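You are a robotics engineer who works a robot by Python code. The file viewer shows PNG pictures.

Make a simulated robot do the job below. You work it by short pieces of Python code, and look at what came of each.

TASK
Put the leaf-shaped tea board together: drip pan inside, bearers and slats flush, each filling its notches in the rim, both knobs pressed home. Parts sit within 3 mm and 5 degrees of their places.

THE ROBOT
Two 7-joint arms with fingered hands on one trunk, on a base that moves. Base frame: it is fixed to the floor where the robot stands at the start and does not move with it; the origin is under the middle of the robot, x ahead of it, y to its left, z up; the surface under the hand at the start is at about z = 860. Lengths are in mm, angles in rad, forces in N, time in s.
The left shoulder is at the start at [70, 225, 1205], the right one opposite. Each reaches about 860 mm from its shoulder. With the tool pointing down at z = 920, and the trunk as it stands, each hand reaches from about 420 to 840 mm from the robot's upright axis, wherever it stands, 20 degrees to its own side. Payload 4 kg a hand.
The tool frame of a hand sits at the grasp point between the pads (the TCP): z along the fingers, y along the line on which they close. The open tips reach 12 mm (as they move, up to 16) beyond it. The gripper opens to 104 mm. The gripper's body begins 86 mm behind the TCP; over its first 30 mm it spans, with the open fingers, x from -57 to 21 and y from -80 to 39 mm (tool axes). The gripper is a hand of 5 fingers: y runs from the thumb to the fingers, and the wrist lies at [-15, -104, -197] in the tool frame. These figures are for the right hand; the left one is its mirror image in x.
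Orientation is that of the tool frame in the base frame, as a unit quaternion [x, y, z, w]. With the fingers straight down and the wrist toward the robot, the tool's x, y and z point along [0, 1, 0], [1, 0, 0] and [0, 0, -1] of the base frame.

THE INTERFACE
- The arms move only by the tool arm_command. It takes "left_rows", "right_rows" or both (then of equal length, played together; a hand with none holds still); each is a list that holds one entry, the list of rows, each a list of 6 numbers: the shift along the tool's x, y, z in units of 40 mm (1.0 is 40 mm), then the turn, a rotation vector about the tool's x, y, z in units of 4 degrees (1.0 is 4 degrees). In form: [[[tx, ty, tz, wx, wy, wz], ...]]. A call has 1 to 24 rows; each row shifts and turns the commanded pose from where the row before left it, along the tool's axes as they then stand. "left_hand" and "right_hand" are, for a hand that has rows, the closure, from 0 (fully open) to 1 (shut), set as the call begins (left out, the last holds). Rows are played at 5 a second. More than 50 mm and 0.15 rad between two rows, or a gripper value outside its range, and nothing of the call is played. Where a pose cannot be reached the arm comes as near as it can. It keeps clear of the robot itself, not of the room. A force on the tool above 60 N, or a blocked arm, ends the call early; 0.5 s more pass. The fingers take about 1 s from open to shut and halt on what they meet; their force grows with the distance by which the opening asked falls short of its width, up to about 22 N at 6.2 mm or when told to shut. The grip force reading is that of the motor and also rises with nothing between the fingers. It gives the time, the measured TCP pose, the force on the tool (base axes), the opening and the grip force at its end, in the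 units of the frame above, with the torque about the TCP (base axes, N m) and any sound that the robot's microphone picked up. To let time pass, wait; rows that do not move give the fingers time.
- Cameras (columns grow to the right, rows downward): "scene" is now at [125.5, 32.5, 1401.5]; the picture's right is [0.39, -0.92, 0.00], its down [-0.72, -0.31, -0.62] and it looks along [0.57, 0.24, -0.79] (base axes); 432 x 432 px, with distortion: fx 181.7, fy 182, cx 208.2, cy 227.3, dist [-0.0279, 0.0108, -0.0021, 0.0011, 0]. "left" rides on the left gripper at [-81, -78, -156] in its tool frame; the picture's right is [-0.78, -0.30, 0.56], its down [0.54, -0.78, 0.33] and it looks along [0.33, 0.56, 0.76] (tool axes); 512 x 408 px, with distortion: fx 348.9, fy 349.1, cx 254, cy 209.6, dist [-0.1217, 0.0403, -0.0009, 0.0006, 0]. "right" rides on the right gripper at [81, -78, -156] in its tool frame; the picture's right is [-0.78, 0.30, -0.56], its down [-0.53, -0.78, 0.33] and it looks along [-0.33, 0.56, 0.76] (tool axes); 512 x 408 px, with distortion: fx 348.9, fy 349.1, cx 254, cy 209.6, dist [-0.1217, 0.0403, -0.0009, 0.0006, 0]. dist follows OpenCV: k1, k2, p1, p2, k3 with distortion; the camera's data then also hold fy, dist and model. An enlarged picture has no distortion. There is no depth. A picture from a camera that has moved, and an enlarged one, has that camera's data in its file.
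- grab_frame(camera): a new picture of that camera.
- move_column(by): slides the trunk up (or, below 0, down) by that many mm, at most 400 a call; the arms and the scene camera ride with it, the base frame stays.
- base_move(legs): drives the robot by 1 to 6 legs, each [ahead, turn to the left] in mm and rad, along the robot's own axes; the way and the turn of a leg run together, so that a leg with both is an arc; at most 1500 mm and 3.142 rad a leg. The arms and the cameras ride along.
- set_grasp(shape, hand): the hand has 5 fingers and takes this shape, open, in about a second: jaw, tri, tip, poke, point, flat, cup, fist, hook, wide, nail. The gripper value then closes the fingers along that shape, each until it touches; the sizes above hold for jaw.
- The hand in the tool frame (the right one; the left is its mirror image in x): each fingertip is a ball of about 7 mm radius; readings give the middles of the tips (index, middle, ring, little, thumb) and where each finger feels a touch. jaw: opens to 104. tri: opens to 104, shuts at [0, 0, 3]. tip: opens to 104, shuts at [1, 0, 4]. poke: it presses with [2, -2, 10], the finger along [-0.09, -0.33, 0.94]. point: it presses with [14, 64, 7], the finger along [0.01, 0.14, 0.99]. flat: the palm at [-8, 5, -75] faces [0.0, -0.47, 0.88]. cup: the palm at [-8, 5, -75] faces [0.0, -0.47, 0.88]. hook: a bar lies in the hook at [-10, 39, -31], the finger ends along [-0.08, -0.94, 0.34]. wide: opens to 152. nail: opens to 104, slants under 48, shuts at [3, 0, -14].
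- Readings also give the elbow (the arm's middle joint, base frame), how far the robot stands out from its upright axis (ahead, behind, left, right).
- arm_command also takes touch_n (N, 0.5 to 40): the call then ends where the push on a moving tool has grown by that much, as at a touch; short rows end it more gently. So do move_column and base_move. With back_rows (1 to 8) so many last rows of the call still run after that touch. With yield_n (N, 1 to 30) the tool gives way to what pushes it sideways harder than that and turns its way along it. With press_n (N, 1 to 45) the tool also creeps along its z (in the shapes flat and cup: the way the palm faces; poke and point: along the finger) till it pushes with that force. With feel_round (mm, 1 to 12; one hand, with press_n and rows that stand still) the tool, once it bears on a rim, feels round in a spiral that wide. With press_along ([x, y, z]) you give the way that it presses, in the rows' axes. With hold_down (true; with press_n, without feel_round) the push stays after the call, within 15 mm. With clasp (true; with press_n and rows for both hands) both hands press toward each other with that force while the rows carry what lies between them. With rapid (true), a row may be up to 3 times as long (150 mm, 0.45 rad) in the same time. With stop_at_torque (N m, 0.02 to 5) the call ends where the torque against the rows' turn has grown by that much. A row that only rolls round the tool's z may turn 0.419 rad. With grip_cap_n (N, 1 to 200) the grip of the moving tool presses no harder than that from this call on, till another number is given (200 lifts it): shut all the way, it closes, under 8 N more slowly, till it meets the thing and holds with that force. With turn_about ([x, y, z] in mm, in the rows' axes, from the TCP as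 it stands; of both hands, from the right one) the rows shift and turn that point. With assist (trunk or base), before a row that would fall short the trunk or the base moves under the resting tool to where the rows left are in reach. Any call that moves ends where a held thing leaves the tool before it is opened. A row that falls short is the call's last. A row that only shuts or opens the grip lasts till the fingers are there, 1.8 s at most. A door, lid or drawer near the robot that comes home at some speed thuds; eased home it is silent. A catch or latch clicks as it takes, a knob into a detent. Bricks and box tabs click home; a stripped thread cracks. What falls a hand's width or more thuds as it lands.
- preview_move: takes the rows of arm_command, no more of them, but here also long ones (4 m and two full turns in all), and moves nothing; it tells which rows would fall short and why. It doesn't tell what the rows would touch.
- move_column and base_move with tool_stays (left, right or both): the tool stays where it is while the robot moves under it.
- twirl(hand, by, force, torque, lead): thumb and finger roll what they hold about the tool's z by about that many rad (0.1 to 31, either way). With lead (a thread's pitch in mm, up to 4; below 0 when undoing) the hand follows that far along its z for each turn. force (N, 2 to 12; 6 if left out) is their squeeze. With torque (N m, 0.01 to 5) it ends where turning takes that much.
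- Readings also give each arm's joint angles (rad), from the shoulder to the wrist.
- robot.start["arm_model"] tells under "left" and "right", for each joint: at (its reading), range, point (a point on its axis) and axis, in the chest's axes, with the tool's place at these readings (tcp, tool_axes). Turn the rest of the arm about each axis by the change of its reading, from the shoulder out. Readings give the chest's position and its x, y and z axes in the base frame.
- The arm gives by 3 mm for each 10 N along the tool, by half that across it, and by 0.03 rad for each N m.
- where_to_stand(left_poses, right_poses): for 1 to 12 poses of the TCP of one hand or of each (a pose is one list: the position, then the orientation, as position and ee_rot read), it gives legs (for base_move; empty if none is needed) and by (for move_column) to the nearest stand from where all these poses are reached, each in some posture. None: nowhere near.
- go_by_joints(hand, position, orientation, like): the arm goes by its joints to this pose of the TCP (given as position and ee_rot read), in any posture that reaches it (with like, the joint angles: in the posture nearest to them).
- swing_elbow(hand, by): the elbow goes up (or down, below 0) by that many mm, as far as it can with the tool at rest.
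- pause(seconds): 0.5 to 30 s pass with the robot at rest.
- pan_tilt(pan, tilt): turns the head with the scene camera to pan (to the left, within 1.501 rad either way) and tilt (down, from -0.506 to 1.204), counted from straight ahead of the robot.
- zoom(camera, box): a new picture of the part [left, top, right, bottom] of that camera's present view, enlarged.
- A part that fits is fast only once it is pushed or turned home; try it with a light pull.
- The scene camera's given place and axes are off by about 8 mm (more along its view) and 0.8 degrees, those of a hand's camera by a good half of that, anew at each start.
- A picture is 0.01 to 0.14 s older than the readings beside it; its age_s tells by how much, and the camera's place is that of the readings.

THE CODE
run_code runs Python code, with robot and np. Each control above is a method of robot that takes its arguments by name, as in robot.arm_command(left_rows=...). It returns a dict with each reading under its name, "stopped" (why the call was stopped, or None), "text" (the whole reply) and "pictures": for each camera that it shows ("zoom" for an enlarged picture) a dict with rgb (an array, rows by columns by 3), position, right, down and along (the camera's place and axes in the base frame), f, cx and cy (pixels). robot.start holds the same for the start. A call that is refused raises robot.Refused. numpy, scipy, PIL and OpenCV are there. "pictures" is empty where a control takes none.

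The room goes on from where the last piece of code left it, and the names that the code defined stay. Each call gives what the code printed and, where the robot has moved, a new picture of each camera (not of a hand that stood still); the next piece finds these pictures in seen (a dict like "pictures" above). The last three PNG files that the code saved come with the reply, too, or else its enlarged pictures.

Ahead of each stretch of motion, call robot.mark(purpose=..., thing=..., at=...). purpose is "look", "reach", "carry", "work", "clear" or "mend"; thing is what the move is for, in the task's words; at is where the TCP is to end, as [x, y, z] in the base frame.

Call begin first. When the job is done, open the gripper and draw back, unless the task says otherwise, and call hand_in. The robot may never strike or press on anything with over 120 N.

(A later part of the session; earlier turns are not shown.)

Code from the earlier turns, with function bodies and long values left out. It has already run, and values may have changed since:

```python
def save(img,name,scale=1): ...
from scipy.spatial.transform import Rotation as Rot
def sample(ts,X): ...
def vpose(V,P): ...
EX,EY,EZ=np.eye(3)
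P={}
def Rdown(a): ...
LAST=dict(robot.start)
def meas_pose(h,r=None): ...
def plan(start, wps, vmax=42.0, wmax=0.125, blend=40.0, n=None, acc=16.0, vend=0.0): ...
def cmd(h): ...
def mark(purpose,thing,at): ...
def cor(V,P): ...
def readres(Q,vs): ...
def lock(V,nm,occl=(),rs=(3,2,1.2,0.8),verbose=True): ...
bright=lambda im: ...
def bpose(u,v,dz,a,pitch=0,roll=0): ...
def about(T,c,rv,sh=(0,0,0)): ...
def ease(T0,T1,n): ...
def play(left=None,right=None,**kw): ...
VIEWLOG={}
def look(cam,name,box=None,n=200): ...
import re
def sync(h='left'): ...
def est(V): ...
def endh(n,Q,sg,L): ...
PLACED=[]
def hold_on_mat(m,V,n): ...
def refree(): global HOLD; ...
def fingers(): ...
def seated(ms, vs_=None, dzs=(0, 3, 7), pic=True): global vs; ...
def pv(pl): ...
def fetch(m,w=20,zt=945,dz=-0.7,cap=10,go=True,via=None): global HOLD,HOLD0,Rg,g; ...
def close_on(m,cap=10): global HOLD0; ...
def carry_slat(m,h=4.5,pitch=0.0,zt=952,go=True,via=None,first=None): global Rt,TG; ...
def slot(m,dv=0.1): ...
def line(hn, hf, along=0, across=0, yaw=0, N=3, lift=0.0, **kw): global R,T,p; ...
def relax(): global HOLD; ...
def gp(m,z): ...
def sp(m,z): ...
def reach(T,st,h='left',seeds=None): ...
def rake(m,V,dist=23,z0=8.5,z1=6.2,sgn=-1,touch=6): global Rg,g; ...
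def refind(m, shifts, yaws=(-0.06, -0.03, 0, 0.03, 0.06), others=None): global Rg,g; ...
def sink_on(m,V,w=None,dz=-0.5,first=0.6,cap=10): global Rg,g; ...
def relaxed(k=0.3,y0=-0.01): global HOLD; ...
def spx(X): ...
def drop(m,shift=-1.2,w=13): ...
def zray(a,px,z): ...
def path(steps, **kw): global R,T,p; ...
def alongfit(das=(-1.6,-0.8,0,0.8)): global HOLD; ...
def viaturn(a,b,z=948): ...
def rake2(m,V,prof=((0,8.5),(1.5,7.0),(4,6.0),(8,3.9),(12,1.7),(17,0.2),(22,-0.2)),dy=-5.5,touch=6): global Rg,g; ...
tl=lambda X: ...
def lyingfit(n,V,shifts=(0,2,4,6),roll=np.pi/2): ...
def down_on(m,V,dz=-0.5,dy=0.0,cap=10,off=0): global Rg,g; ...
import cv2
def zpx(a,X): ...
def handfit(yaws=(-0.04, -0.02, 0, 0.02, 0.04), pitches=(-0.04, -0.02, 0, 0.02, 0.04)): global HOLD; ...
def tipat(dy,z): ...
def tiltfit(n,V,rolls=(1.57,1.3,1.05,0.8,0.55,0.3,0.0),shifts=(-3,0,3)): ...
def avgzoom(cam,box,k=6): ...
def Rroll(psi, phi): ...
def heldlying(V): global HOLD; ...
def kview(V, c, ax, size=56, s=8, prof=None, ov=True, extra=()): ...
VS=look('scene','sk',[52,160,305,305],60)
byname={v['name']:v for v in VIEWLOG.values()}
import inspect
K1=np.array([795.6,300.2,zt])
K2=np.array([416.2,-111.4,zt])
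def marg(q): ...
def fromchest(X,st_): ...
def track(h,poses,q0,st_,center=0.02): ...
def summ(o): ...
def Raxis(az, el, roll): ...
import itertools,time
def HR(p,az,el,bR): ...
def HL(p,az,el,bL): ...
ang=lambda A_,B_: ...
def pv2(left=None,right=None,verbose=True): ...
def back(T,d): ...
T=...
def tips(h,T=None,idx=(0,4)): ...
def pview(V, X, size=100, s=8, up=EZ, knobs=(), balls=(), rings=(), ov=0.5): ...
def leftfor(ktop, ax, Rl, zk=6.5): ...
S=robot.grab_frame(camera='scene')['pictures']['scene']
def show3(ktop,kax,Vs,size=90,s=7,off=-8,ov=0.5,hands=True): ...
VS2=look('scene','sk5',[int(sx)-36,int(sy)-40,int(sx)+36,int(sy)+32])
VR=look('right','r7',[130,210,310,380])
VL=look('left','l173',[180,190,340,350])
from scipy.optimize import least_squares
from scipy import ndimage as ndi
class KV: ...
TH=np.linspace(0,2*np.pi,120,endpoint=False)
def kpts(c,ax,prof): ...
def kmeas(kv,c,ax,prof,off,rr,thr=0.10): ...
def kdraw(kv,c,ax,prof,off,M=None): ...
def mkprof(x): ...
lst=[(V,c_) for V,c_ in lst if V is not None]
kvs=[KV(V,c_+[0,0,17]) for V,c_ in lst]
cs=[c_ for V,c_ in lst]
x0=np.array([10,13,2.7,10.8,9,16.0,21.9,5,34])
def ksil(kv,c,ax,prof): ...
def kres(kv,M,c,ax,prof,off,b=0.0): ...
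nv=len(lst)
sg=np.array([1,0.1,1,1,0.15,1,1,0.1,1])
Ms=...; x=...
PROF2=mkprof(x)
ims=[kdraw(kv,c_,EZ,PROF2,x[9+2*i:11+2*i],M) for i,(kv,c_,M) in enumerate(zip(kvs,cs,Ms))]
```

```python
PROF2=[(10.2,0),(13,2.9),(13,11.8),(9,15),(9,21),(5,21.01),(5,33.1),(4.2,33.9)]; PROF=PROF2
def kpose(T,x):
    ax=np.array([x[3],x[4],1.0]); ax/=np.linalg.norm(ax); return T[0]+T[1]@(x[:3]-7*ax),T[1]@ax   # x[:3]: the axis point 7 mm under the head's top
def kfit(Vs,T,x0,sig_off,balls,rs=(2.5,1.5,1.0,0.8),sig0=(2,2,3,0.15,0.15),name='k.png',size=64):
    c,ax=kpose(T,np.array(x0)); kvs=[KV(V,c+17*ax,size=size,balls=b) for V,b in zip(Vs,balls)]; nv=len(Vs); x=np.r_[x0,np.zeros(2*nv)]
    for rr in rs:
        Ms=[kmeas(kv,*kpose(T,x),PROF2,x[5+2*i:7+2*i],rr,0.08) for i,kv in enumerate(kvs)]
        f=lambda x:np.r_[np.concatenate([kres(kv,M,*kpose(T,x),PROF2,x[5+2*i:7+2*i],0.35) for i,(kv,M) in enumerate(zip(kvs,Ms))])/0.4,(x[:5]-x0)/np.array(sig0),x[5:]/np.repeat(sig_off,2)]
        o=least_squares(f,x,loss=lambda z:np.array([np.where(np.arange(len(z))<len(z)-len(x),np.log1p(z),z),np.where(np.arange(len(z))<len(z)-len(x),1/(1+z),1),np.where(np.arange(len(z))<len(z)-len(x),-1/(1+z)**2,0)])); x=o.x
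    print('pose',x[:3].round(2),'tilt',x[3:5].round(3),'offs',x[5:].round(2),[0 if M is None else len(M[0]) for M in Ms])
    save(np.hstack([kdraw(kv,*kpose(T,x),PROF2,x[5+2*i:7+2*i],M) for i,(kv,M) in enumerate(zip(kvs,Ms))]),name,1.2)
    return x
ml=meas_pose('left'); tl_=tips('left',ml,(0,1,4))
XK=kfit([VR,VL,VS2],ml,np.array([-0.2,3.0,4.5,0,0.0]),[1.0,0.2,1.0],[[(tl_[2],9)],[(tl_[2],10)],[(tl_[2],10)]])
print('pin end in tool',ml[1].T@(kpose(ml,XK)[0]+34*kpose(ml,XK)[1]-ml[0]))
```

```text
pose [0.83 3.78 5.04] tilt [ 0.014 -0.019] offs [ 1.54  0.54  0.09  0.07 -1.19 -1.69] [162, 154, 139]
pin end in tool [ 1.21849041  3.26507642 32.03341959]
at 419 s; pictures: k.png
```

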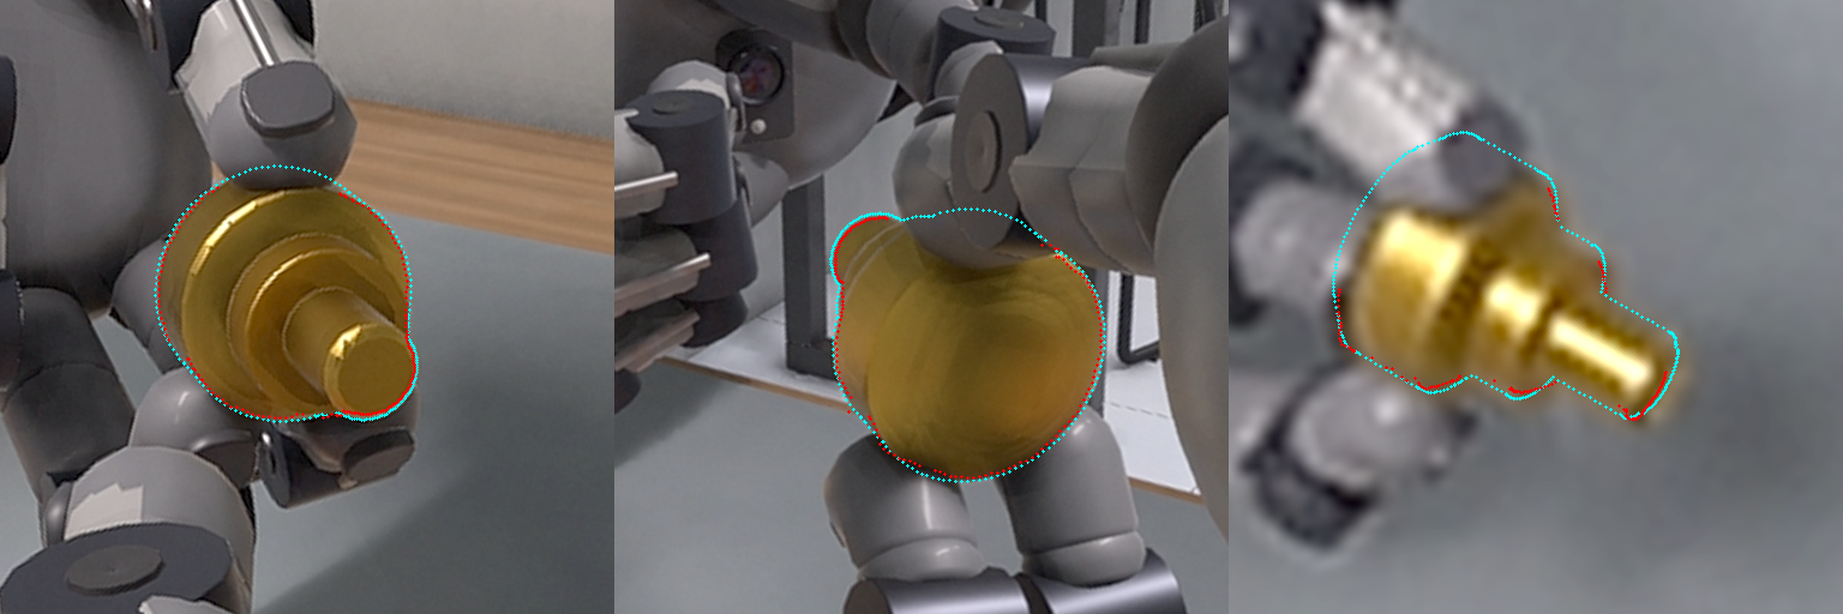

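```python
HOLE_F=bpose(0,205,0,0)[0]; HOLE_N=bpose(0,-205,0,0)[0]; print(HOLE_F,HOLE_N,P['hy'],P['hr'])
res=[]; t0=time.time()
for h in (0.75,):
    s2=(43.6,-6.3,h,1200)
    pk={}
    for yaw in (0.1,0.4,0.7,1.0):
        Tp=(K1+[0,0,13],Rdown(yaw)); o=track('right',[Tp]*3,[1.4,0.8,-1.5,1.0,1.0,-1.0,0.5],s2); pk[yaw]=(Tp,o[-1][0]); print('pick',yaw,summ(o[-1:]))
    ins={}
    for yaw in (-0.3,0.3,0.9,1.5):
        Tp=(HOLE_N+[0,0,30],Rdown(yaw)); o=track('left',[Tp]*3,[1.3,1.0,-1.5,1.2,1.2,-1.2,1.0+yaw],s2); ins[yaw]=(Tp,o[-1][0]); print('ins',yaw,summ(o[-1:]))
    for p in ((520,170),(600,170),(560,260)):
      for az in (1.3,1.7,2.1,2.5):
        for bR,bL,el,zz in ((0,-90,0,972),(90,0,-0.1,1020),(-90,0,0.05,975),(45,-45,-0.3,985),(-45,45,0.3,985)):
            TRh_=HR(p+(zz,),az,el,bR); TLh_=HL(p+(zz,),az,el,bL)
            Tp,q_=pk[0.7]; a=track('right',ease(Tp,TRh_,8),q_,s2); 
            if max(x[1] for x in a)>2: continue
            Ti,q2=ins[0.9 if bL<-40 else 0.3]; b=track('left',ease(Ti,TLh_,8),q2,s2)
            if max(x[1] for x in b)>2: continue
            res.append((min(min(marg(x[0]).min() for x in a),min(marg(x[0]).min() for x in b)),h,p,az,bR,bL,round(ang(Tp[1],TRh_[1]),2),round(ang(Ti[1],TLh_[1]),2),a[-1][0].round(1),b[-1][0].round(1)))
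for x in sorted(res,key=lambda x:-x[0])[:25]: print(round(x[0],2),*x[1:])
print(time.time()-t0); save(S['rgb'][:8,:8],'x.png')
```

```text
[516.33656059 819.43861374 905.4137643 ] [538.46657926 410.0362905  905.4137643 ] 205.01201725737008 5.102274107139372
pick 0.1 {'err': np.float64(0.0), 'marg': np.float64(0.72), 'q': array([ 1.32,  0.38, -1.44,  0.76,  0.78, -1.13,  1.2 ]), 'elbow': array([ 543.,    7., 1126.]), 'w': array([ 693.,  275., 1079.]), 'w2': array([ 726.,  278., 1035.])}
pick 0.4 {'err': np.float64(0.0), 'marg': np.float64(0.81), 'q': array([ 1.31,  0.48, -1.43,  0.85,  0.88, -0.98,  0.9 ]), 'elbow': array([ 553.,  -21., 1124.]), 'w': array([ 705.,  246., 1079.]), 'w2': array([ 736.,  259., 1035.])}
pick 0.7 {'err': np.float64(0.0), 'marg': np.float64(0.8), 'q': array([ 1.29,  0.52, -1.39,  0.84,  1.08, -0.85,  0.48]), 'elbow': array([ 558.,  -36., 1123.]), 'w': array([ 725.,  221., 1079.]), 'w2': array([ 751.,  243., 1035.])}
pick 1.0 {'err': np.float64(0.0), 'marg': np.float64(0.69), 'q': array([ 1.29,  0.51, -1.33,  0.72,  1.38, -0.8 , -0.07]), 'elbow': array([ 556.,  -34., 1121.]), 'w': array([ 752.,  204., 1079.]), 'w2': array([ 770.,  232., 1035.])}
ins -0.3 {'err': np.float64(0.0), 'marg': np.float64(0.64), 'q': array([ 1.35,  0.24, -1.39,  1.11,  1.47, -0.96, -0.25]), 'elbow': array([ 133.,  467., 1132.]), 'w': array([ 443.,  455., 1133.]), 'w2': array([ 475.,  445., 1089.])}
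ins 0.3 {'err': np.float64(0.0), 'marg': np.float64(0.65), 'q': array([ 1.41,  0.25, -1.54,  1.31,  1.  , -1.02,  0.74]), 'elbow': array([ 134.,  470., 1149.]), 'w': array([ 434.,  393., 1133.]), 'w2': array([ 466.,  403., 1089.])}
ins 0.9 {'err': np.float64(0.0), 'marg': np.float64(0.51), 'q': array([ 1.47,  0.11, -1.64,  1.26,  0.86, -1.33,  1.42]), 'elbow': array([ 171.,  441., 1166.]), 'w': array([ 462.,  338., 1133.]), 'w2': array([ 482.,  363., 1089.])}
ins 1.5 {'err': np.float64(0.0), 'marg': np.float64(0.28), 'q': array([ 1.51, -0.12, -1.71,  0.95,  0.97, -1.6 ,  1.86]), 'elbow': array([ 218.,  385., 1176.]), 'w': array([ 516.,  307., 1133.]), 'w2': array([ 518.,  340., 1089.])}
0.63 0.75 (560, 260) 2.5 -45 45 1.93 1.28 [ 0.5  0.7 -0.5  1.4  2.2 -1.1  0.9] [ 0.6  0.2 -1.   1.5  0.2  0.   1.1]
0.61 0.75 (560, 260) 2.1 -90 0 2.22 1.53 [ 0.8  1.  -0.9  1.6  2.  -1.   2.1] [ 0.7  0.2 -0.9  1.4  1.8 -0.4  0.4]
0.59 0.75 (520, 170) 2.1 -90 0 2.22 1.53 [ 0.6  1.3 -0.9  1.9  2.2 -0.8  1.9] [ 0.6  0.3 -1.1  1.7  0.9 -0.2  1.3]
0.53 0.75 (560, 260) 2.1 45 -45 1.39 1.9 [ 0.2  0.6 -0.2  1.6  2.2 -0.7 -0.8] [ 0.7  0.2 -0.9  1.3  1.7 -0.6  1.3]
0.51 0.75 (520, 170) 2.1 45 -45 1.39 1.9 [-0.1  0.6  0.1  1.9  2.3 -0.8 -0.8] [ 0.7  0.3 -1.1  1.6  1.4 -0.4  1.7]
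0.51 0.75 (560, 260) 2.5 45 -45 1.58 1.99 [ 0.5  0.5 -0.3  1.2  2.3 -1.2 -0.8] [ 0.5  0.1 -0.8  1.6  0.6 -0.5  2.2]
0.5 0.75 (600, 170) 2.1 -90 0 2.22 1.53 [ 0.7  1.2 -0.8  1.6  2.2 -1.1  1.8] [ 0.9  0.1 -1.3  1.3  1.4 -0.   1. ]
0.49 0.75 (520, 170) 2.1 0 -90 1.58 1.9 [-0.3  0.8 -0.   2.   2.2 -0.4  0.1] [ 1.   0.2 -1.1  1.5  1.5 -1.1  2.4]
0.49 0.75 (560, 260) 2.1 90 0 1.94 1.68 [ 0.4  0.3  0.   1.2  2.3 -1.4 -1.5] [ 0.6  0.2 -0.8  1.4  1.8 -0.4  0.4]
0.49 0.75 (520, 170) 1.7 90 0 1.72 1.68 [-0.1  0.8 -0.2  1.8  0.   0.8  0.9] [ 0.6  0.1 -0.8  1.4  2.  -0.7  0.3]
0.47 0.75 (560, 260) 2.1 0 -90 1.58 1.9 [ 0.1  0.7 -0.3  1.8  2.1 -0.3  0.2] [ 1.1  0.1 -1.   1.1  1.7 -1.2  2.1]
0.45 0.75 (560, 260) 2.5 -90 0 2.0 1.62 [ 1.   0.8 -0.9  1.2  2.1 -1.5  1.7] [ 0.4  0.1 -0.8  1.6  0.1 -0.3  1.8]
0.45 0.75 (560, 260) 2.1 -45 45 2.03 1.37 [ 0.3  0.9 -0.6  1.8  2.1 -0.4  1.2] [ 0.6  0.  -0.6  1.2  2.1 -0.8 -0.8]
0.43 0.75 (600, 170) 2.1 45 -45 1.39 1.9 [ 0.1  0.7  0.   1.6  2.4 -0.9 -0.8] [ 0.7  0.  -1.   1.3  1.6 -0.5  1.5]
0.42 0.75 (520, 170) 2.1 90 0 1.94 1.68 [ 0.2  0.3  0.2  1.5  2.4 -1.4 -1.4] [ 0.6  0.2 -1.1  1.7  1.  -0.1  1.3]
0.42 0.75 (520, 170) 2.5 -90 0 2.0 1.62 [ 0.8  1.1 -0.9  1.6  2.2 -1.3  1.7] [ 0.2  0.  -0.9  1.8 -0.3 -0.4  2. ]
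0.41 0.75 (520, 170) 2.5 -45 45 1.93 1.28 [ 0.2  1.  -0.5  1.7  2.4 -1.   0.8] [ 0.4  0.1 -1.   1.7 -0.2 -0.1  1.4]
0.41 0.75 (560, 260) 1.7 90 0 1.72 1.68 [ 0.3  0.8 -0.6  1.6  0.2  0.8  0.8] [ 0.8  0.  -0.7  1.   2.1 -1.   0.1]
0.41 0.75 (520, 170) 2.1 -45 45 2.03 1.37 [-0.1  1.1 -0.3  2.   2.4 -0.4  0.9] [ 1.2  0.3 -1.8  1.5  1.1  0.5  0.8]
0.4 0.75 (600, 170) 2.1 90 0 1.94 1.68 [ 0.4  0.4  0.2  1.2  2.4 -1.6 -1.5] [ 0.7  0.  -1.   1.4  1.7 -0.2  0.5]
0.4 0.75 (560, 260) 1.7 45 -45 1.29 1.87 [ 0.1  0.7 -0.3  1.9 -0.1  0.1  1.5] [ 0.9 -0.  -0.8  0.8  2.  -1.2  0.9]
0.37 0.75 (520, 170) 1.7 45 -45 1.29 1.87 [-0.4  0.7 -0.   2.1 -0.3  0.2  1.7] [ 0.7  0.1 -0.9  1.3  1.9 -1.   1.1]
0.37 0.75 (520, 170) 2.5 45 -45 1.58 1.99 [ 0.2  0.7 -0.1  1.6  2.4 -1.2 -0.8] [ 0.3  0.  -0.8  1.8  0.3 -0.6  2.4]
0.36 0.75 (600, 170) 2.5 -45 45 1.93 1.28 [ 0.4  0.9 -0.4  1.4  2.4 -1.2  0.8] [ 0.5 -0.  -0.9  1.4 -0.1 -0.   1.3]
0.34 0.75 (600, 170) 2.1 0 -90 1.58 1.9 [-0.1  0.8 -0.1  1.8  2.3 -0.5  0. ] [ 1.1 -0.1 -1.1  1.   1.6 -1.1  2.2]
25.187567472457886
at 419 s; pictures: x.png
```

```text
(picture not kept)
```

```python
def Rknob(yaw,x):
    ax=np.array([x[3],x[4],1.0]); ax/=np.linalg.norm(ax); return Rdown(yaw)@Rot.from_rotvec(np.cross(ax,[0,0,1.0])).as_matrix()
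def pinT(hole,R,x,h):
    ax=np.array([x[3],x[4],1.0]); ax/=np.linalg.norm(ax); return (hole+[0,0,h]-R@(x[:3]+ax*26.9),R)
XK=np.array([0.4,3.3,4.3,0.012,-0.015])
Rk=Rknob(1.0,XK); Th=pinT(HOLE_F,Rk,XK,12); Th=(Th[0]+[1,0.3,-0.5],Th[1]); print(Th[0])
cl=cmd('left')
plL=plan(cl,[(Th[0]+[0,-30,55],Rk),Th],blend=60)
print(len(plL),[tuple(int(v) for v in T[0]) for T in plL])
t=pv2(plL)
if 'every row' in t:
    mark('carry','knob',Th[0])
    for k in range(0,len(plL),24): r=play(plL[k:k+24],None)
    print(re.findall(r'left_(?:grip|finger|touch|contact|joint a).*',LAST['text']))
```

```text
[515.81233798 816.71939707 948.06828226]
22 [(534, 63, 974), (533, 87, 975), (532, 127, 976), (531, 168, 978), (530, 208, 980), (529, 249, 981), (528, 289, 983), (527, 330, 984), (526, 370, 986), (525, 411, 988), (524, 451, 989), (523, 492, 991), (522, 532, 992), (521, 572, 994), (520, 613, 996), (519, 653, 997), (518, 694, 999), (517, 734, 1001), (516, 773, 999), (515, 800, 977), (515, 812, 956), (515, 816, 948)]
every row is in reach
left fingertips at the last pose, as now bent (base frame): [[531.0, 826.0, 946.0], [515.0, 836.0, 945.0], [489.0, 825.0, 1014.0], [478.0, 830.0, 1019.0], [506.0, 804.0, 946.0]]
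left t 423.6 pos [515.  815.4 947.9] err [-0.8 -1.3 -0.2] rot err [ 0.0034  0.0008 -0.0012] F [0.7, -0.4, -0.9] T [0.05, 0.0, 0.03] w 17.6 gf 16.0 stopped None
['left_contact_force: [0.7, -0.4, -0.9]', 'left_grip_width: 17.6', 'left_gripper_force: 16.0', 'left_fingertips: [[-9.1, 15.9, 3.8], [7.5, 18.2, 4.2], [25.4, -4.8, -66.1], [36.4, -5.0, -69.8], [0.4, -16.0, 3.5]]', 'left_touch: [[-7.1, 13.0, 3.5], [6.4, 13.2, 4.1], -, -, [0.1, -10.9, 3.4]]', 'left_joint angles: [1.611, 1.772, -1.874, 0.742, 1.541, -0.752, 0.372]']
at 424 s; pictures: scene, left
```

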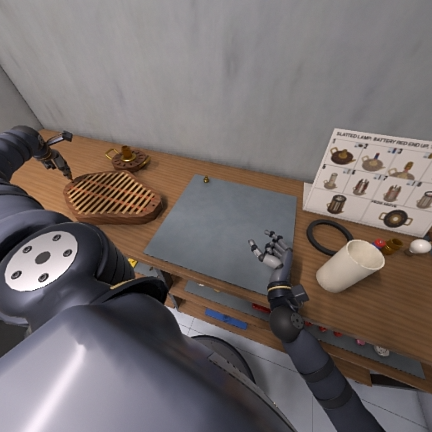

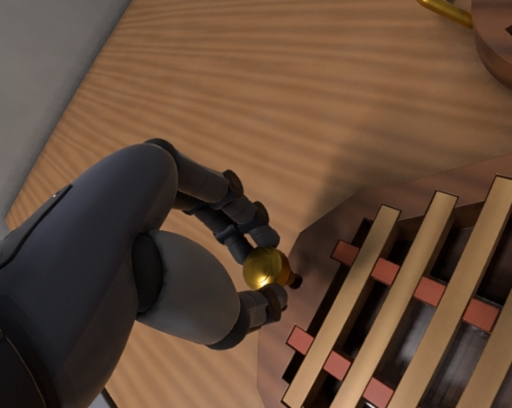

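```python
S=robot.grab_frame(camera='scene')['pictures']['scene']; sx,sy=spx(HOLE_F+[0,0,20])
VS3=look('scene','sk6',[int(sx)-36,int(sy)-36,int(sx)+36,int(sy)+36])
VL=look('left','l174',[200,160,500,400]); byname['l174']=VL
print(PLACED)
ml=meas_pose('left'); c,ax=kpose(ml,XK); print('pin end - hole',(c+33.9*ax-HOLE_F).round(2),ax.round(3))
save(np.hstack([pview(V,HOLE_F+[0,0,18],70,12,knobs=[(c,ax)],rings=[(HOLE_F,EZ,5.1)],ov=0.4) for V in (VL,VS3)]),'k.png')
```

```text
['L@f', 'K@f', 'N@f', 'M@f', 'J@f', 'I@f', 'D@f', 'C@f', 'B@f', 'A@f', 'F@f', 'E@f', 'H@f', 'G@f']
pin end - hole [ 0.17 -0.92 11.34] [-0.001  0.003 -1.   ]
l174 right [ 0.99  0.15 -0.  ] down [ 0.13 -0.84 -0.53] d 216
sk6 right [ 0.92 -0.4   0.  ] down [-0.19 -0.44 -0.88] d 1000
at 424 s; pictures: k.png
```

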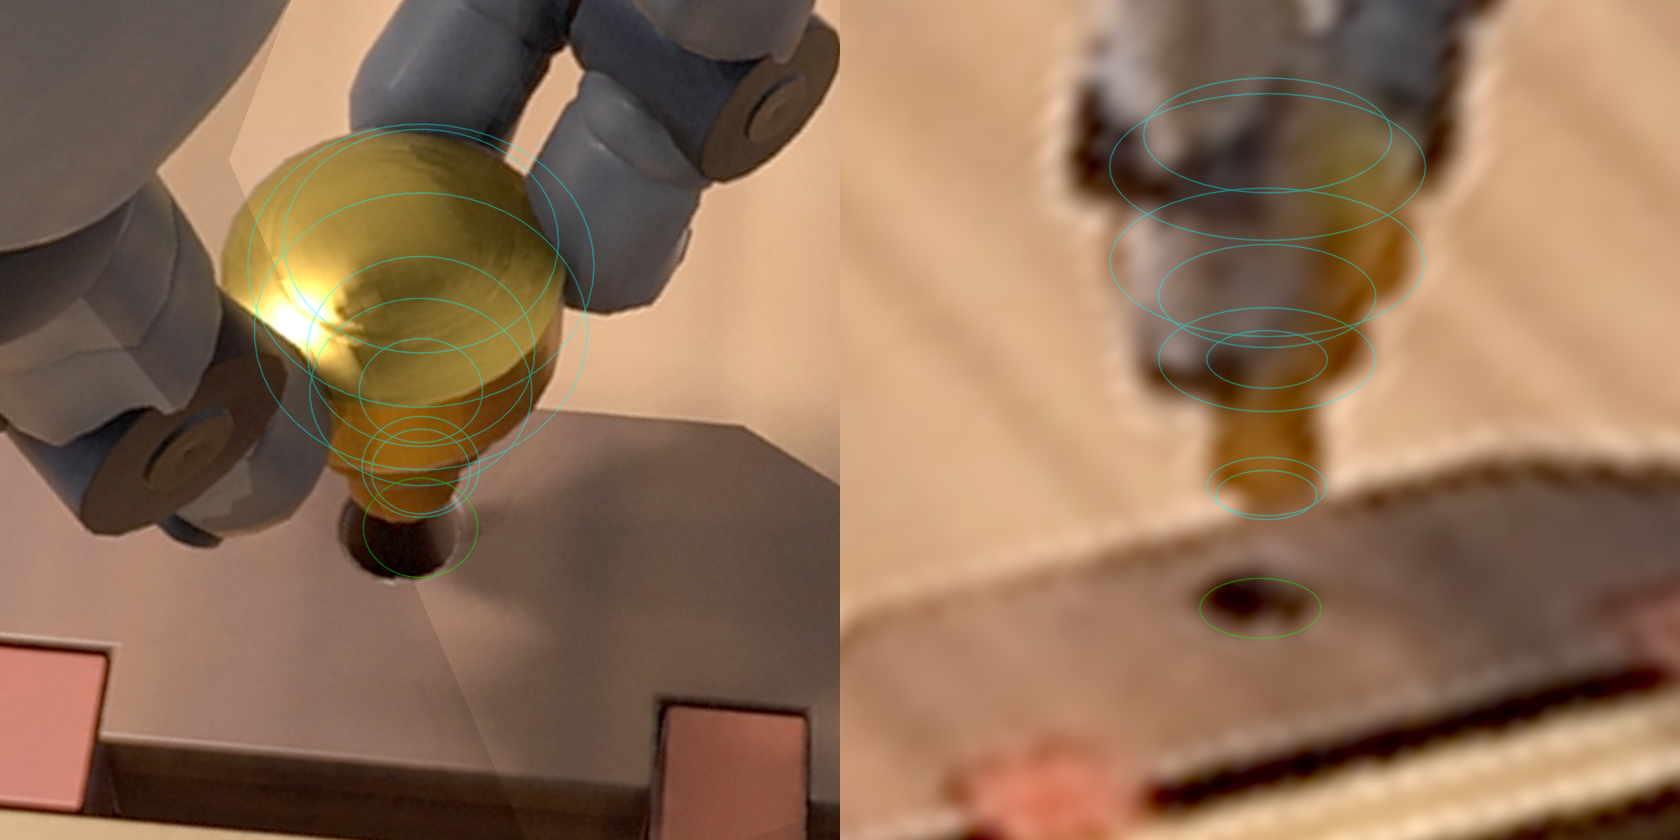

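```python
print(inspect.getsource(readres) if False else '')
T0=est(VL); print('unlocked tool-meas',((T0[0]-ml[0])@ml[1]).round(2),Rot.from_matrix(ml[1].T@T0[1]).as_rotvec().round(4))
V3=byname['l173']; T3=est(V3); m3=V3['meas']; print('l173 tool-meas',((T3[0]-m3[0])@m3[1]).round(2),Rot.from_matrix(m3[1].T@T3[1]).as_rotvec().round(4))
lock(VL,['board']+PLACED,occl=())
T=est(VL); print('locked tool-meas',(T[0]-ml[0]).round(2),Rot.from_matrix(ml[1].T@T[1]).as_rotvec().round(4))
tl_=tips('left',T,(0,1,4))
x=kfit([VL],T,np.array([0.8,2.5,4.3,0.012,-0.015]),[0.02],[[(tl_[2],10)]],sig0=(2,2,0.3,0.05,0.05),name='k2.png')
c,ax=kpose(T,x); print('pin end - hole',(c+33.9*ax-HOLE_F).round(2),ax.round(3))
save(np.hstack([pview(V,HOLE_F+[0,0,18],70,12,knobs=[(c,ax)],rings=[(HOLE_F,EZ,5.1)],ov=0.4) for V in (VL,VS3)]),'k.png')
```

```text
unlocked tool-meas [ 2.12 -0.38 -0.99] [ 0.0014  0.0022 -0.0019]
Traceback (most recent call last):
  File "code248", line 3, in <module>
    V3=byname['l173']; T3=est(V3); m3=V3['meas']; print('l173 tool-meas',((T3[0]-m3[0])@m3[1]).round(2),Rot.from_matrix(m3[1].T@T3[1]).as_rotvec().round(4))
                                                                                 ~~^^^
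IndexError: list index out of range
at 424 s; pictures: none, as the robot has not moved
```

```python
lock(VL,['board']+PLACED,occl=())
T=est(VL); print('locked tool-meas',(T[0]-ml[0]).round(2),Rot.from_matrix(ml[1].T@T[1]).as_rotvec().round(4))
tl_=tips('left',T,(0,1,4))
x=kfit([VL],T,np.array([0.0,2.5,4.3,0.012,-0.015]),[0.02],[[(tl_[2],10)]],sig0=(2,2,0.3,0.05,0.05),name='k2.png')
c,ax=kpose(T,x); print('pin end - hole',(c+33.9*ax-HOLE_F).round(2),ax.round(3))
save(np.hstack([pview(V,HOLE_F+[0,0,18],70,12,knobs=[(c,ax)],rings=[(HOLE_F,EZ,5.1)],ov=0.4) for V in (VL,VS3)]),'k.png')
```

```text
n 77 med|e| 0.088 inl 0.95
l174 [ 0.002   0.0002 -0.001   0.2792 -0.9471  1.0341] [-0.8  2.2  0.5  0.3  0.3  0.8]
locked tool-meas [-0.65  1.77  0.39] [-0.0003  0.0008 -0.0015]
pose [-0.86  1.56  4.34] tilt [-0.008 -0.   ] offs [0. 0.] [152]
pin end - hole [ 0.29 -1.22 11.68] [ 0.024  0.005 -1.   ]
l174 right [ 0.99  0.16 -0.  ] down [ 0.13 -0.84 -0.53] d 215
sk6 right [ 0.92 -0.4   0.  ] down [-0.19 -0.44 -0.88] d 1000
at 424 s; pictures: k2.png, k.png
```

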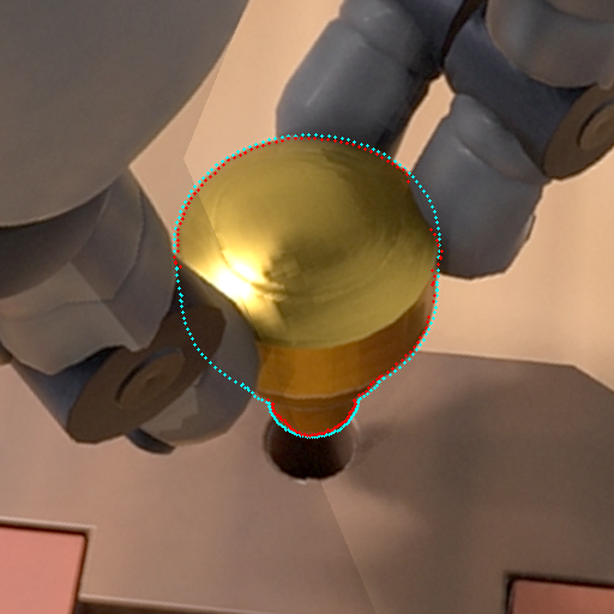

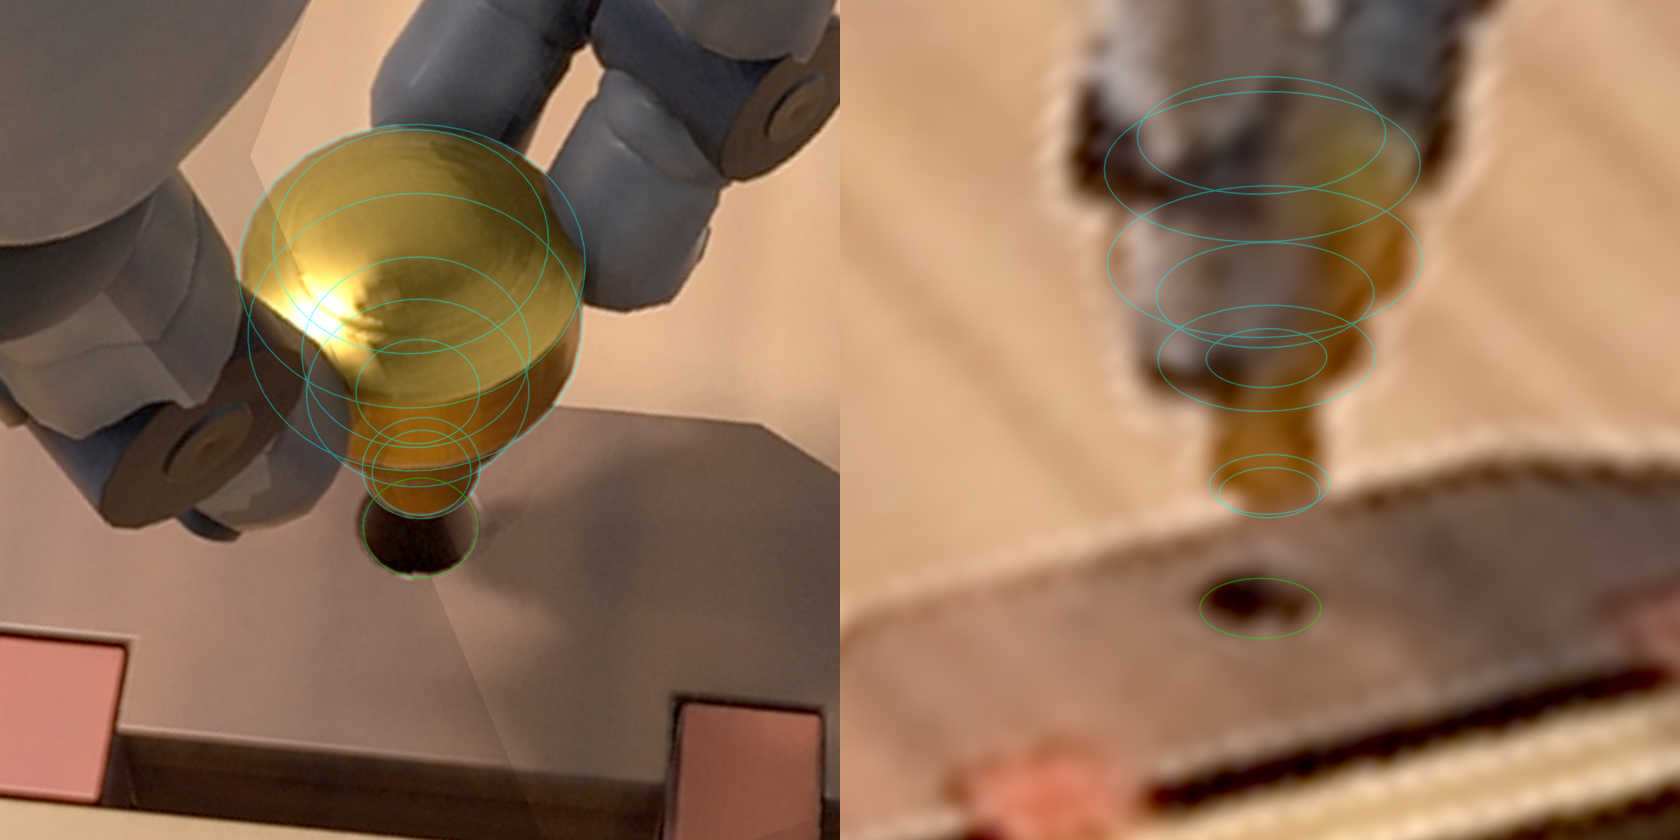

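```python
def lower(T,x,hole,pe,kt=0.8,depth=14.5):
    c,ax=kpose(T,x); rv=np.cross(ax,-EZ)*kt
    cl=cmd('left'); Tt=about(T,c+33.9*ax,rv,(-pe[0],-pe[1],0)); C=(cl[0]+Tt[0]-T[0],Tt[1]@T[1].T@cl[1])
    R1=Rot.from_matrix(cl[1].T@C[1]).as_rotvec()
    pl=[((cl[0]+C[0])/2-[0,0,0.28*pe[2]],cl[1]@Rot.from_rotvec(R1/2).as_matrix()),(C[0]-[0,0,0.62*pe[2]],C[1])]
    for d in np.linspace(0.62*pe[2],pe[2]+depth,9)[1:]: pl.append((C[0]-[0,0,d],C[1]))
    return pl
pe=np.array([0.25,-0.9,11.2]); z_h=ml[0][2]-pe[2]; print('TCP z with the pin end at the rim',z_h)
plL=lower(T,x,HOLE_F,pe)
mark('work','knob',plL[-1][0])
r=play(plL,None,touch_n=5.0)
print(r['stopped'],'depth',z_h-LAST['left_position'][2]); print(re.findall(r'left_(?:grip|finger|touch|contact).*',LAST['text']),re.findall(r'.*sound.*',LAST['text']))
if r['stopped']: sync()
VS3=look('scene','sk7',[int(sx)-36,int(sy)-36,int(sx)+36,int(sy)+36])
VL=look('left','l175',[200,160,500,400]); lock(VL,['board']+PLACED); T=est(VL)
c,ax=kpose(T,x); print('pin end - hole',(c+33.9*ax-HOLE_F).round(2),ax.round(3))
save(np.hstack([pview(V,HOLE_F+[0,0,10],70,12,knobs=[(c,ax)],rings=[(HOLE_F,EZ,5.1)],ov=0.3) for V in (VL,VS3)]),'k.png')
```

```text
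TCP z with the pin end at the rim 936.6999999999999
left t 425.8 pos [513.6 818.5 932.6] err [-2.6  0.7 10.2] rot err [ 0.0103 -0.0022  0.0013] F [-0.7, 0.4, -0.6] T [0.02, 0.01, 0.01] w 17.4 gf 15.6 stopped stopped in row 9 (left hand): the force on the tool changed by as much as was asked; the commanded pose now lies on the row's line, as far along as the tool got
stopped in row 9 (left hand): the force on the tool changed by as much as was asked; the commanded pose now lies on the row's line, as far along as the tool got depth 4.099999999999909
['left_contact_force: [-0.7, 0.4, -0.6]', 'left_grip_width: 17.4', 'left_gripper_force: 15.6', 'left_fingertips: [[-9.1, 15.9, 3.8], [7.7, 15.8, 3.5], [25.4, -4.8, -66.1], [36.4, -5.0, -69.8], [-0.8, -15.8, 3.3]]', 'left_touch: [[-7.1, 13.1, 3.9], [6.6, 12.8, 3.5], -, -, [-2.2, -10.7, 3.3]]'] []
n 20 rms 0.27 spread [0.25 0.31 0.34]
n 75 med|e| 0.092 inl 0.92
l175 [ 0.001   0.0003  0.0011 -0.8025  0.4357  0.3935] [ 1.3 -0.4 -0.2  0.4  0.4  1. ]
pin end - hole [ 0.06 -0.09 -4.23] [ 0.007  0.008 -1.   ]
l175 right [ 0.98  0.19 -0.  ] down [ 0.16 -0.82 -0.55] d 208
sk7 right [ 0.92 -0.4   0.  ] down [-0.2  -0.45 -0.87] d 1004
at 426 s; pictures: scene, left, k.png
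```

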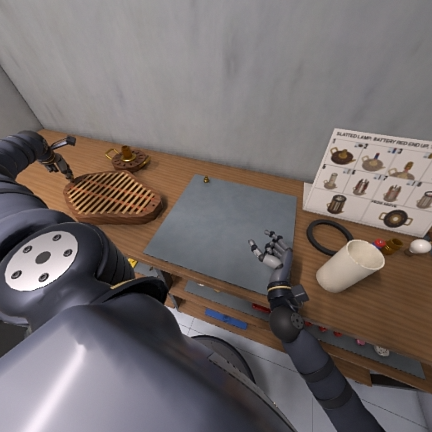

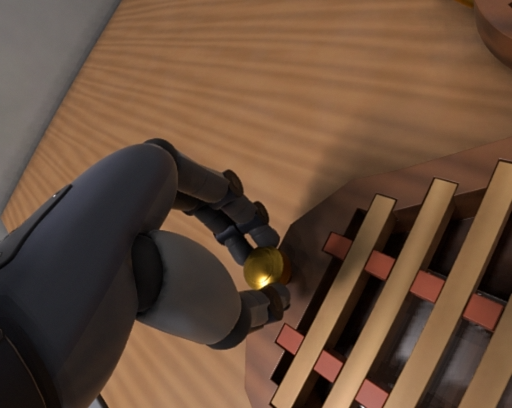

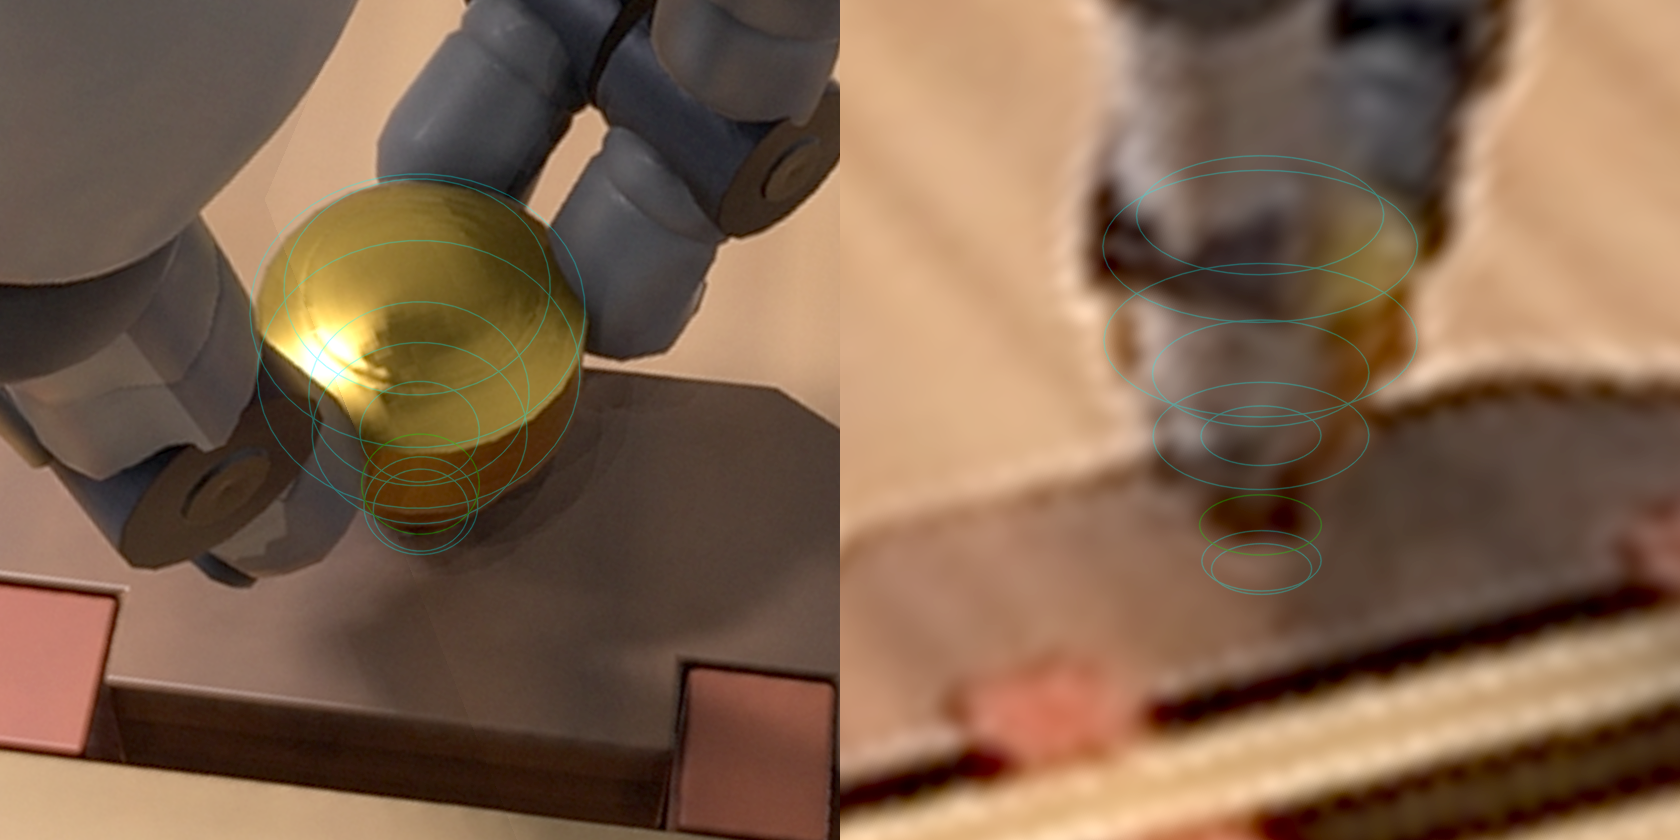

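```python
cl=cmd('left')
mark('work','knob',cl[0]-[0,0,9])
r=play([cl]*8,None,lh=1.0,grip_cap_n=200,press_n=15.0)
print(r['text'][:600]); print('depth',z_h-LAST['left_position'][2]); print(re.findall(r'left_(?:grip|finger|touch|contact).*',LAST['text']),re.findall(r'.*(?:sound|click|heard).*',LAST['text']))
sync()
def kcheck(hole,x,nm,size=60):
    global VS3,VL,T
    sx,sy=spx(hole+[0,0,15]); VS3=look('scene','s'+nm,[int(sx)-30,int(sy)-30,int(sx)+30,int(sy)+30])
    VL=look('left',nm,[200,160,500,400]); lock(VL,['board']+PLACED); T=est(VL)
    c,ax=kpose(T,x); print('by the hand: pin end - hole',(c+33.9*ax-hole).round(2),ax.round(3))
    save(np.hstack([pview(V,hole+[0,0,10],size,14,knobs=[(hole+[0,0,21],-EZ)],ov=0.3) for V in (VL,VS3)]),'k.png')
kcheck(HOLE_F,x,'l176')
```

```text
left t 427.5 pos [514.9 816.6 927.7] err [ 0.7 -0.8 -5. ] rot err [ 0.0029 -0.0082  0.0011] F [-0.4, 1.6, 12.2] T [0.03, -0.04, 0.01] w 18.0 gf 22.1 stopped None
clock: 427.5
left_position: [514.9, 816.6, 927.7]
left_ee_rot: [0.279, 0.96, 0.005, 0.003]
left_contact_force: [-0.4, 1.6, 12.2]
left_mean force: [-0.11, 1.13, 9.28]
left_ft_torque: [0.03, -0.04, 0.01]
left_grip_width: 18.0
left_gripper_force: 22.1
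left_shape: tri
left_fingertips: [[-9.3, 16.8, 3.3], [8.8, 16.6, 2.4], [25.4, -4.8, -66.1], [36.4, -5.0, -69.8], [-0.6, -16.2, 2.5]]
left_touch: [[-7.7, 13.0, 3.0], [5.8, 13.3, 3.1], -, -, [-0.6, -10.9, 2.7]]
left_joint angles: [1.618, 1.716, -2.03, 0.668, 1.691, -0.682, 0.335]
left_elbow: [247.7, 511.7, 1192.9]
right_position: [499.5, -3.4, 972.8]

depth 8.999999999999886
['left_contact_force: [-0.4, 1.6, 12.2]', 'left_grip_width: 18.0', 'left_gripper_force: 22.1', 'left_fingertips: [[-9.3, 16.8, 3.3], [8.8, 16.6, 2.4], [25.4, -4.8, -66.1], [36.4, -5.0, -69.8], [-0.6, -16.2, 2.5]]', 'left_touch: [[-7.7, 13.0, 3.0], [5.8, 13.3, 3.1], -, -, [-0.6, -10.9, 2.7]]'] []
n 20 rms 0.27 spread [0.34 0.41 0.37]
n 72 med|e| 0.086 inl 0.97
l176 [ 0.0015  0.0002 -0.0015 -0.0279 -0.3098 -0.6789] [-0.1  1.  -0.4 -0.   0.9  0.1]
by the hand: pin end - hole [ 0.42 -1.03 -9.22] [ 0.014  0.003 -1.   ]
l176 right [ 0.98  0.18 -0.  ] down [ 0.15 -0.82 -0.56] d 204
sl176 right [ 0.92 -0.4   0.  ] down [-0.2  -0.44 -0.87] d 1007
at 428 s; pictures: scene, left, k.png
```

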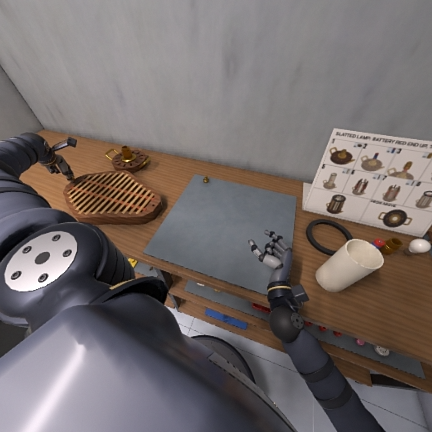

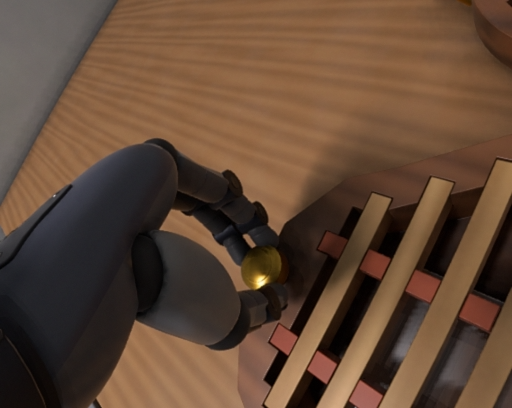

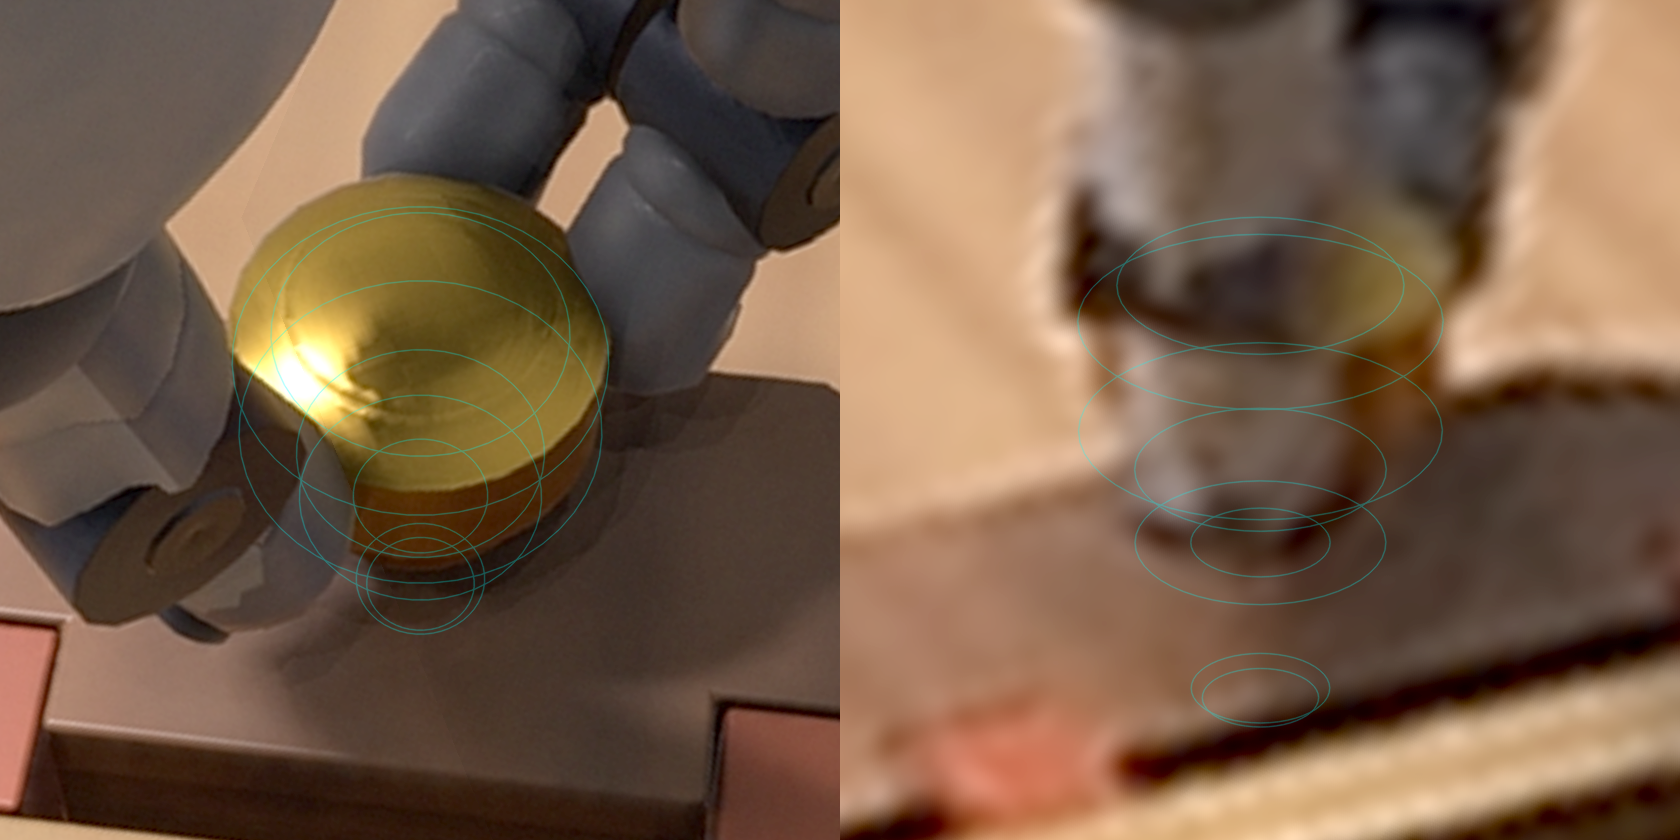

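```python
cl=cmd('left')
mark('work','knob',[515,817,923.7])
r=play([cl]*10,None,press_n=22.0)
print('depth',z_h-LAST['left_position'][2]); print(re.findall(r'left_(?:grip|finger|touch|contact|mean).*',LAST['text'])); print(LAST['text'][-400:])
sync()
kcheck(HOLE_F,x,'l177')
```

```text
left t 429.7 pos [514.  816.8 922.2] err [ 0.1 -0.6  1.7] rot err [ 0.0014 -0.0108  0.0041] F [-1.1, 1.5, 21.0] T [0.05, -0.04, 0.02] w 19.3 gf 21.8 stopped None
depth 14.499999999999886
['left_contact_force: [-1.1, 1.5, 21.0]', 'left_mean force: [-0.39, 1.66, 16.93]', 'left_grip_width: 19.3', 'left_gripper_force: 21.8', 'left_fingertips: [[-8.8, 17.5, 3.3], [9.5, 17.3, 2.9], [25.4, -4.8, -66.1], [36.4, -5.0, -69.8], [0.0, -13.6, 1.4]]', 'left_touch: [[-7.4, 13.7, 2.0], [6.3, 12.8, 3.2], -, -, [0.1, -9.8, 1.8]]']
2.759]
right_elbow: [123.5, -358.6, 905.9]
left joints allow a turn about the tool's z of: [0.175, -0.873]
trunk travel left (down, up): [-700.0, 240.0]
robot x, y, heading: [44.6, -4.4, -0.301]
stands out: [476.0, 270.0, 984.0, 383.0]
chest position: [41.5, -9.7, 1204.4]
chest axes: [[0.955, -0.2965, 0.001], [0.2965, 0.955, 0.0036], [-0.002, -0.0032, 1.0]]
head pan, tilt: [0.7, 0.904]
heard: snap
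n 20 rms 0.27 spread [0.3  0.29 0.33]
n 73 med|e| 0.099 inl 0.90
l177 [-0.0006 -0.0001 -0.0008 -0.2783 -0.1997 -0.2266] [ 0.   0.1 -0.2  0.5 -0.1 -0.1]
by the hand: pin end - hole [ -0.22  -1.57 -14.6 ] [ 0.018  0.004 -1.   ]
l177 right [ 0.99  0.17 -0.  ] down [ 0.14 -0.81 -0.57] d 200
sl177 right [ 0.92 -0.4   0.  ] down [-0.2  -0.44 -0.87] d 1009
at 430 s; pictures: scene, left, k.png
```

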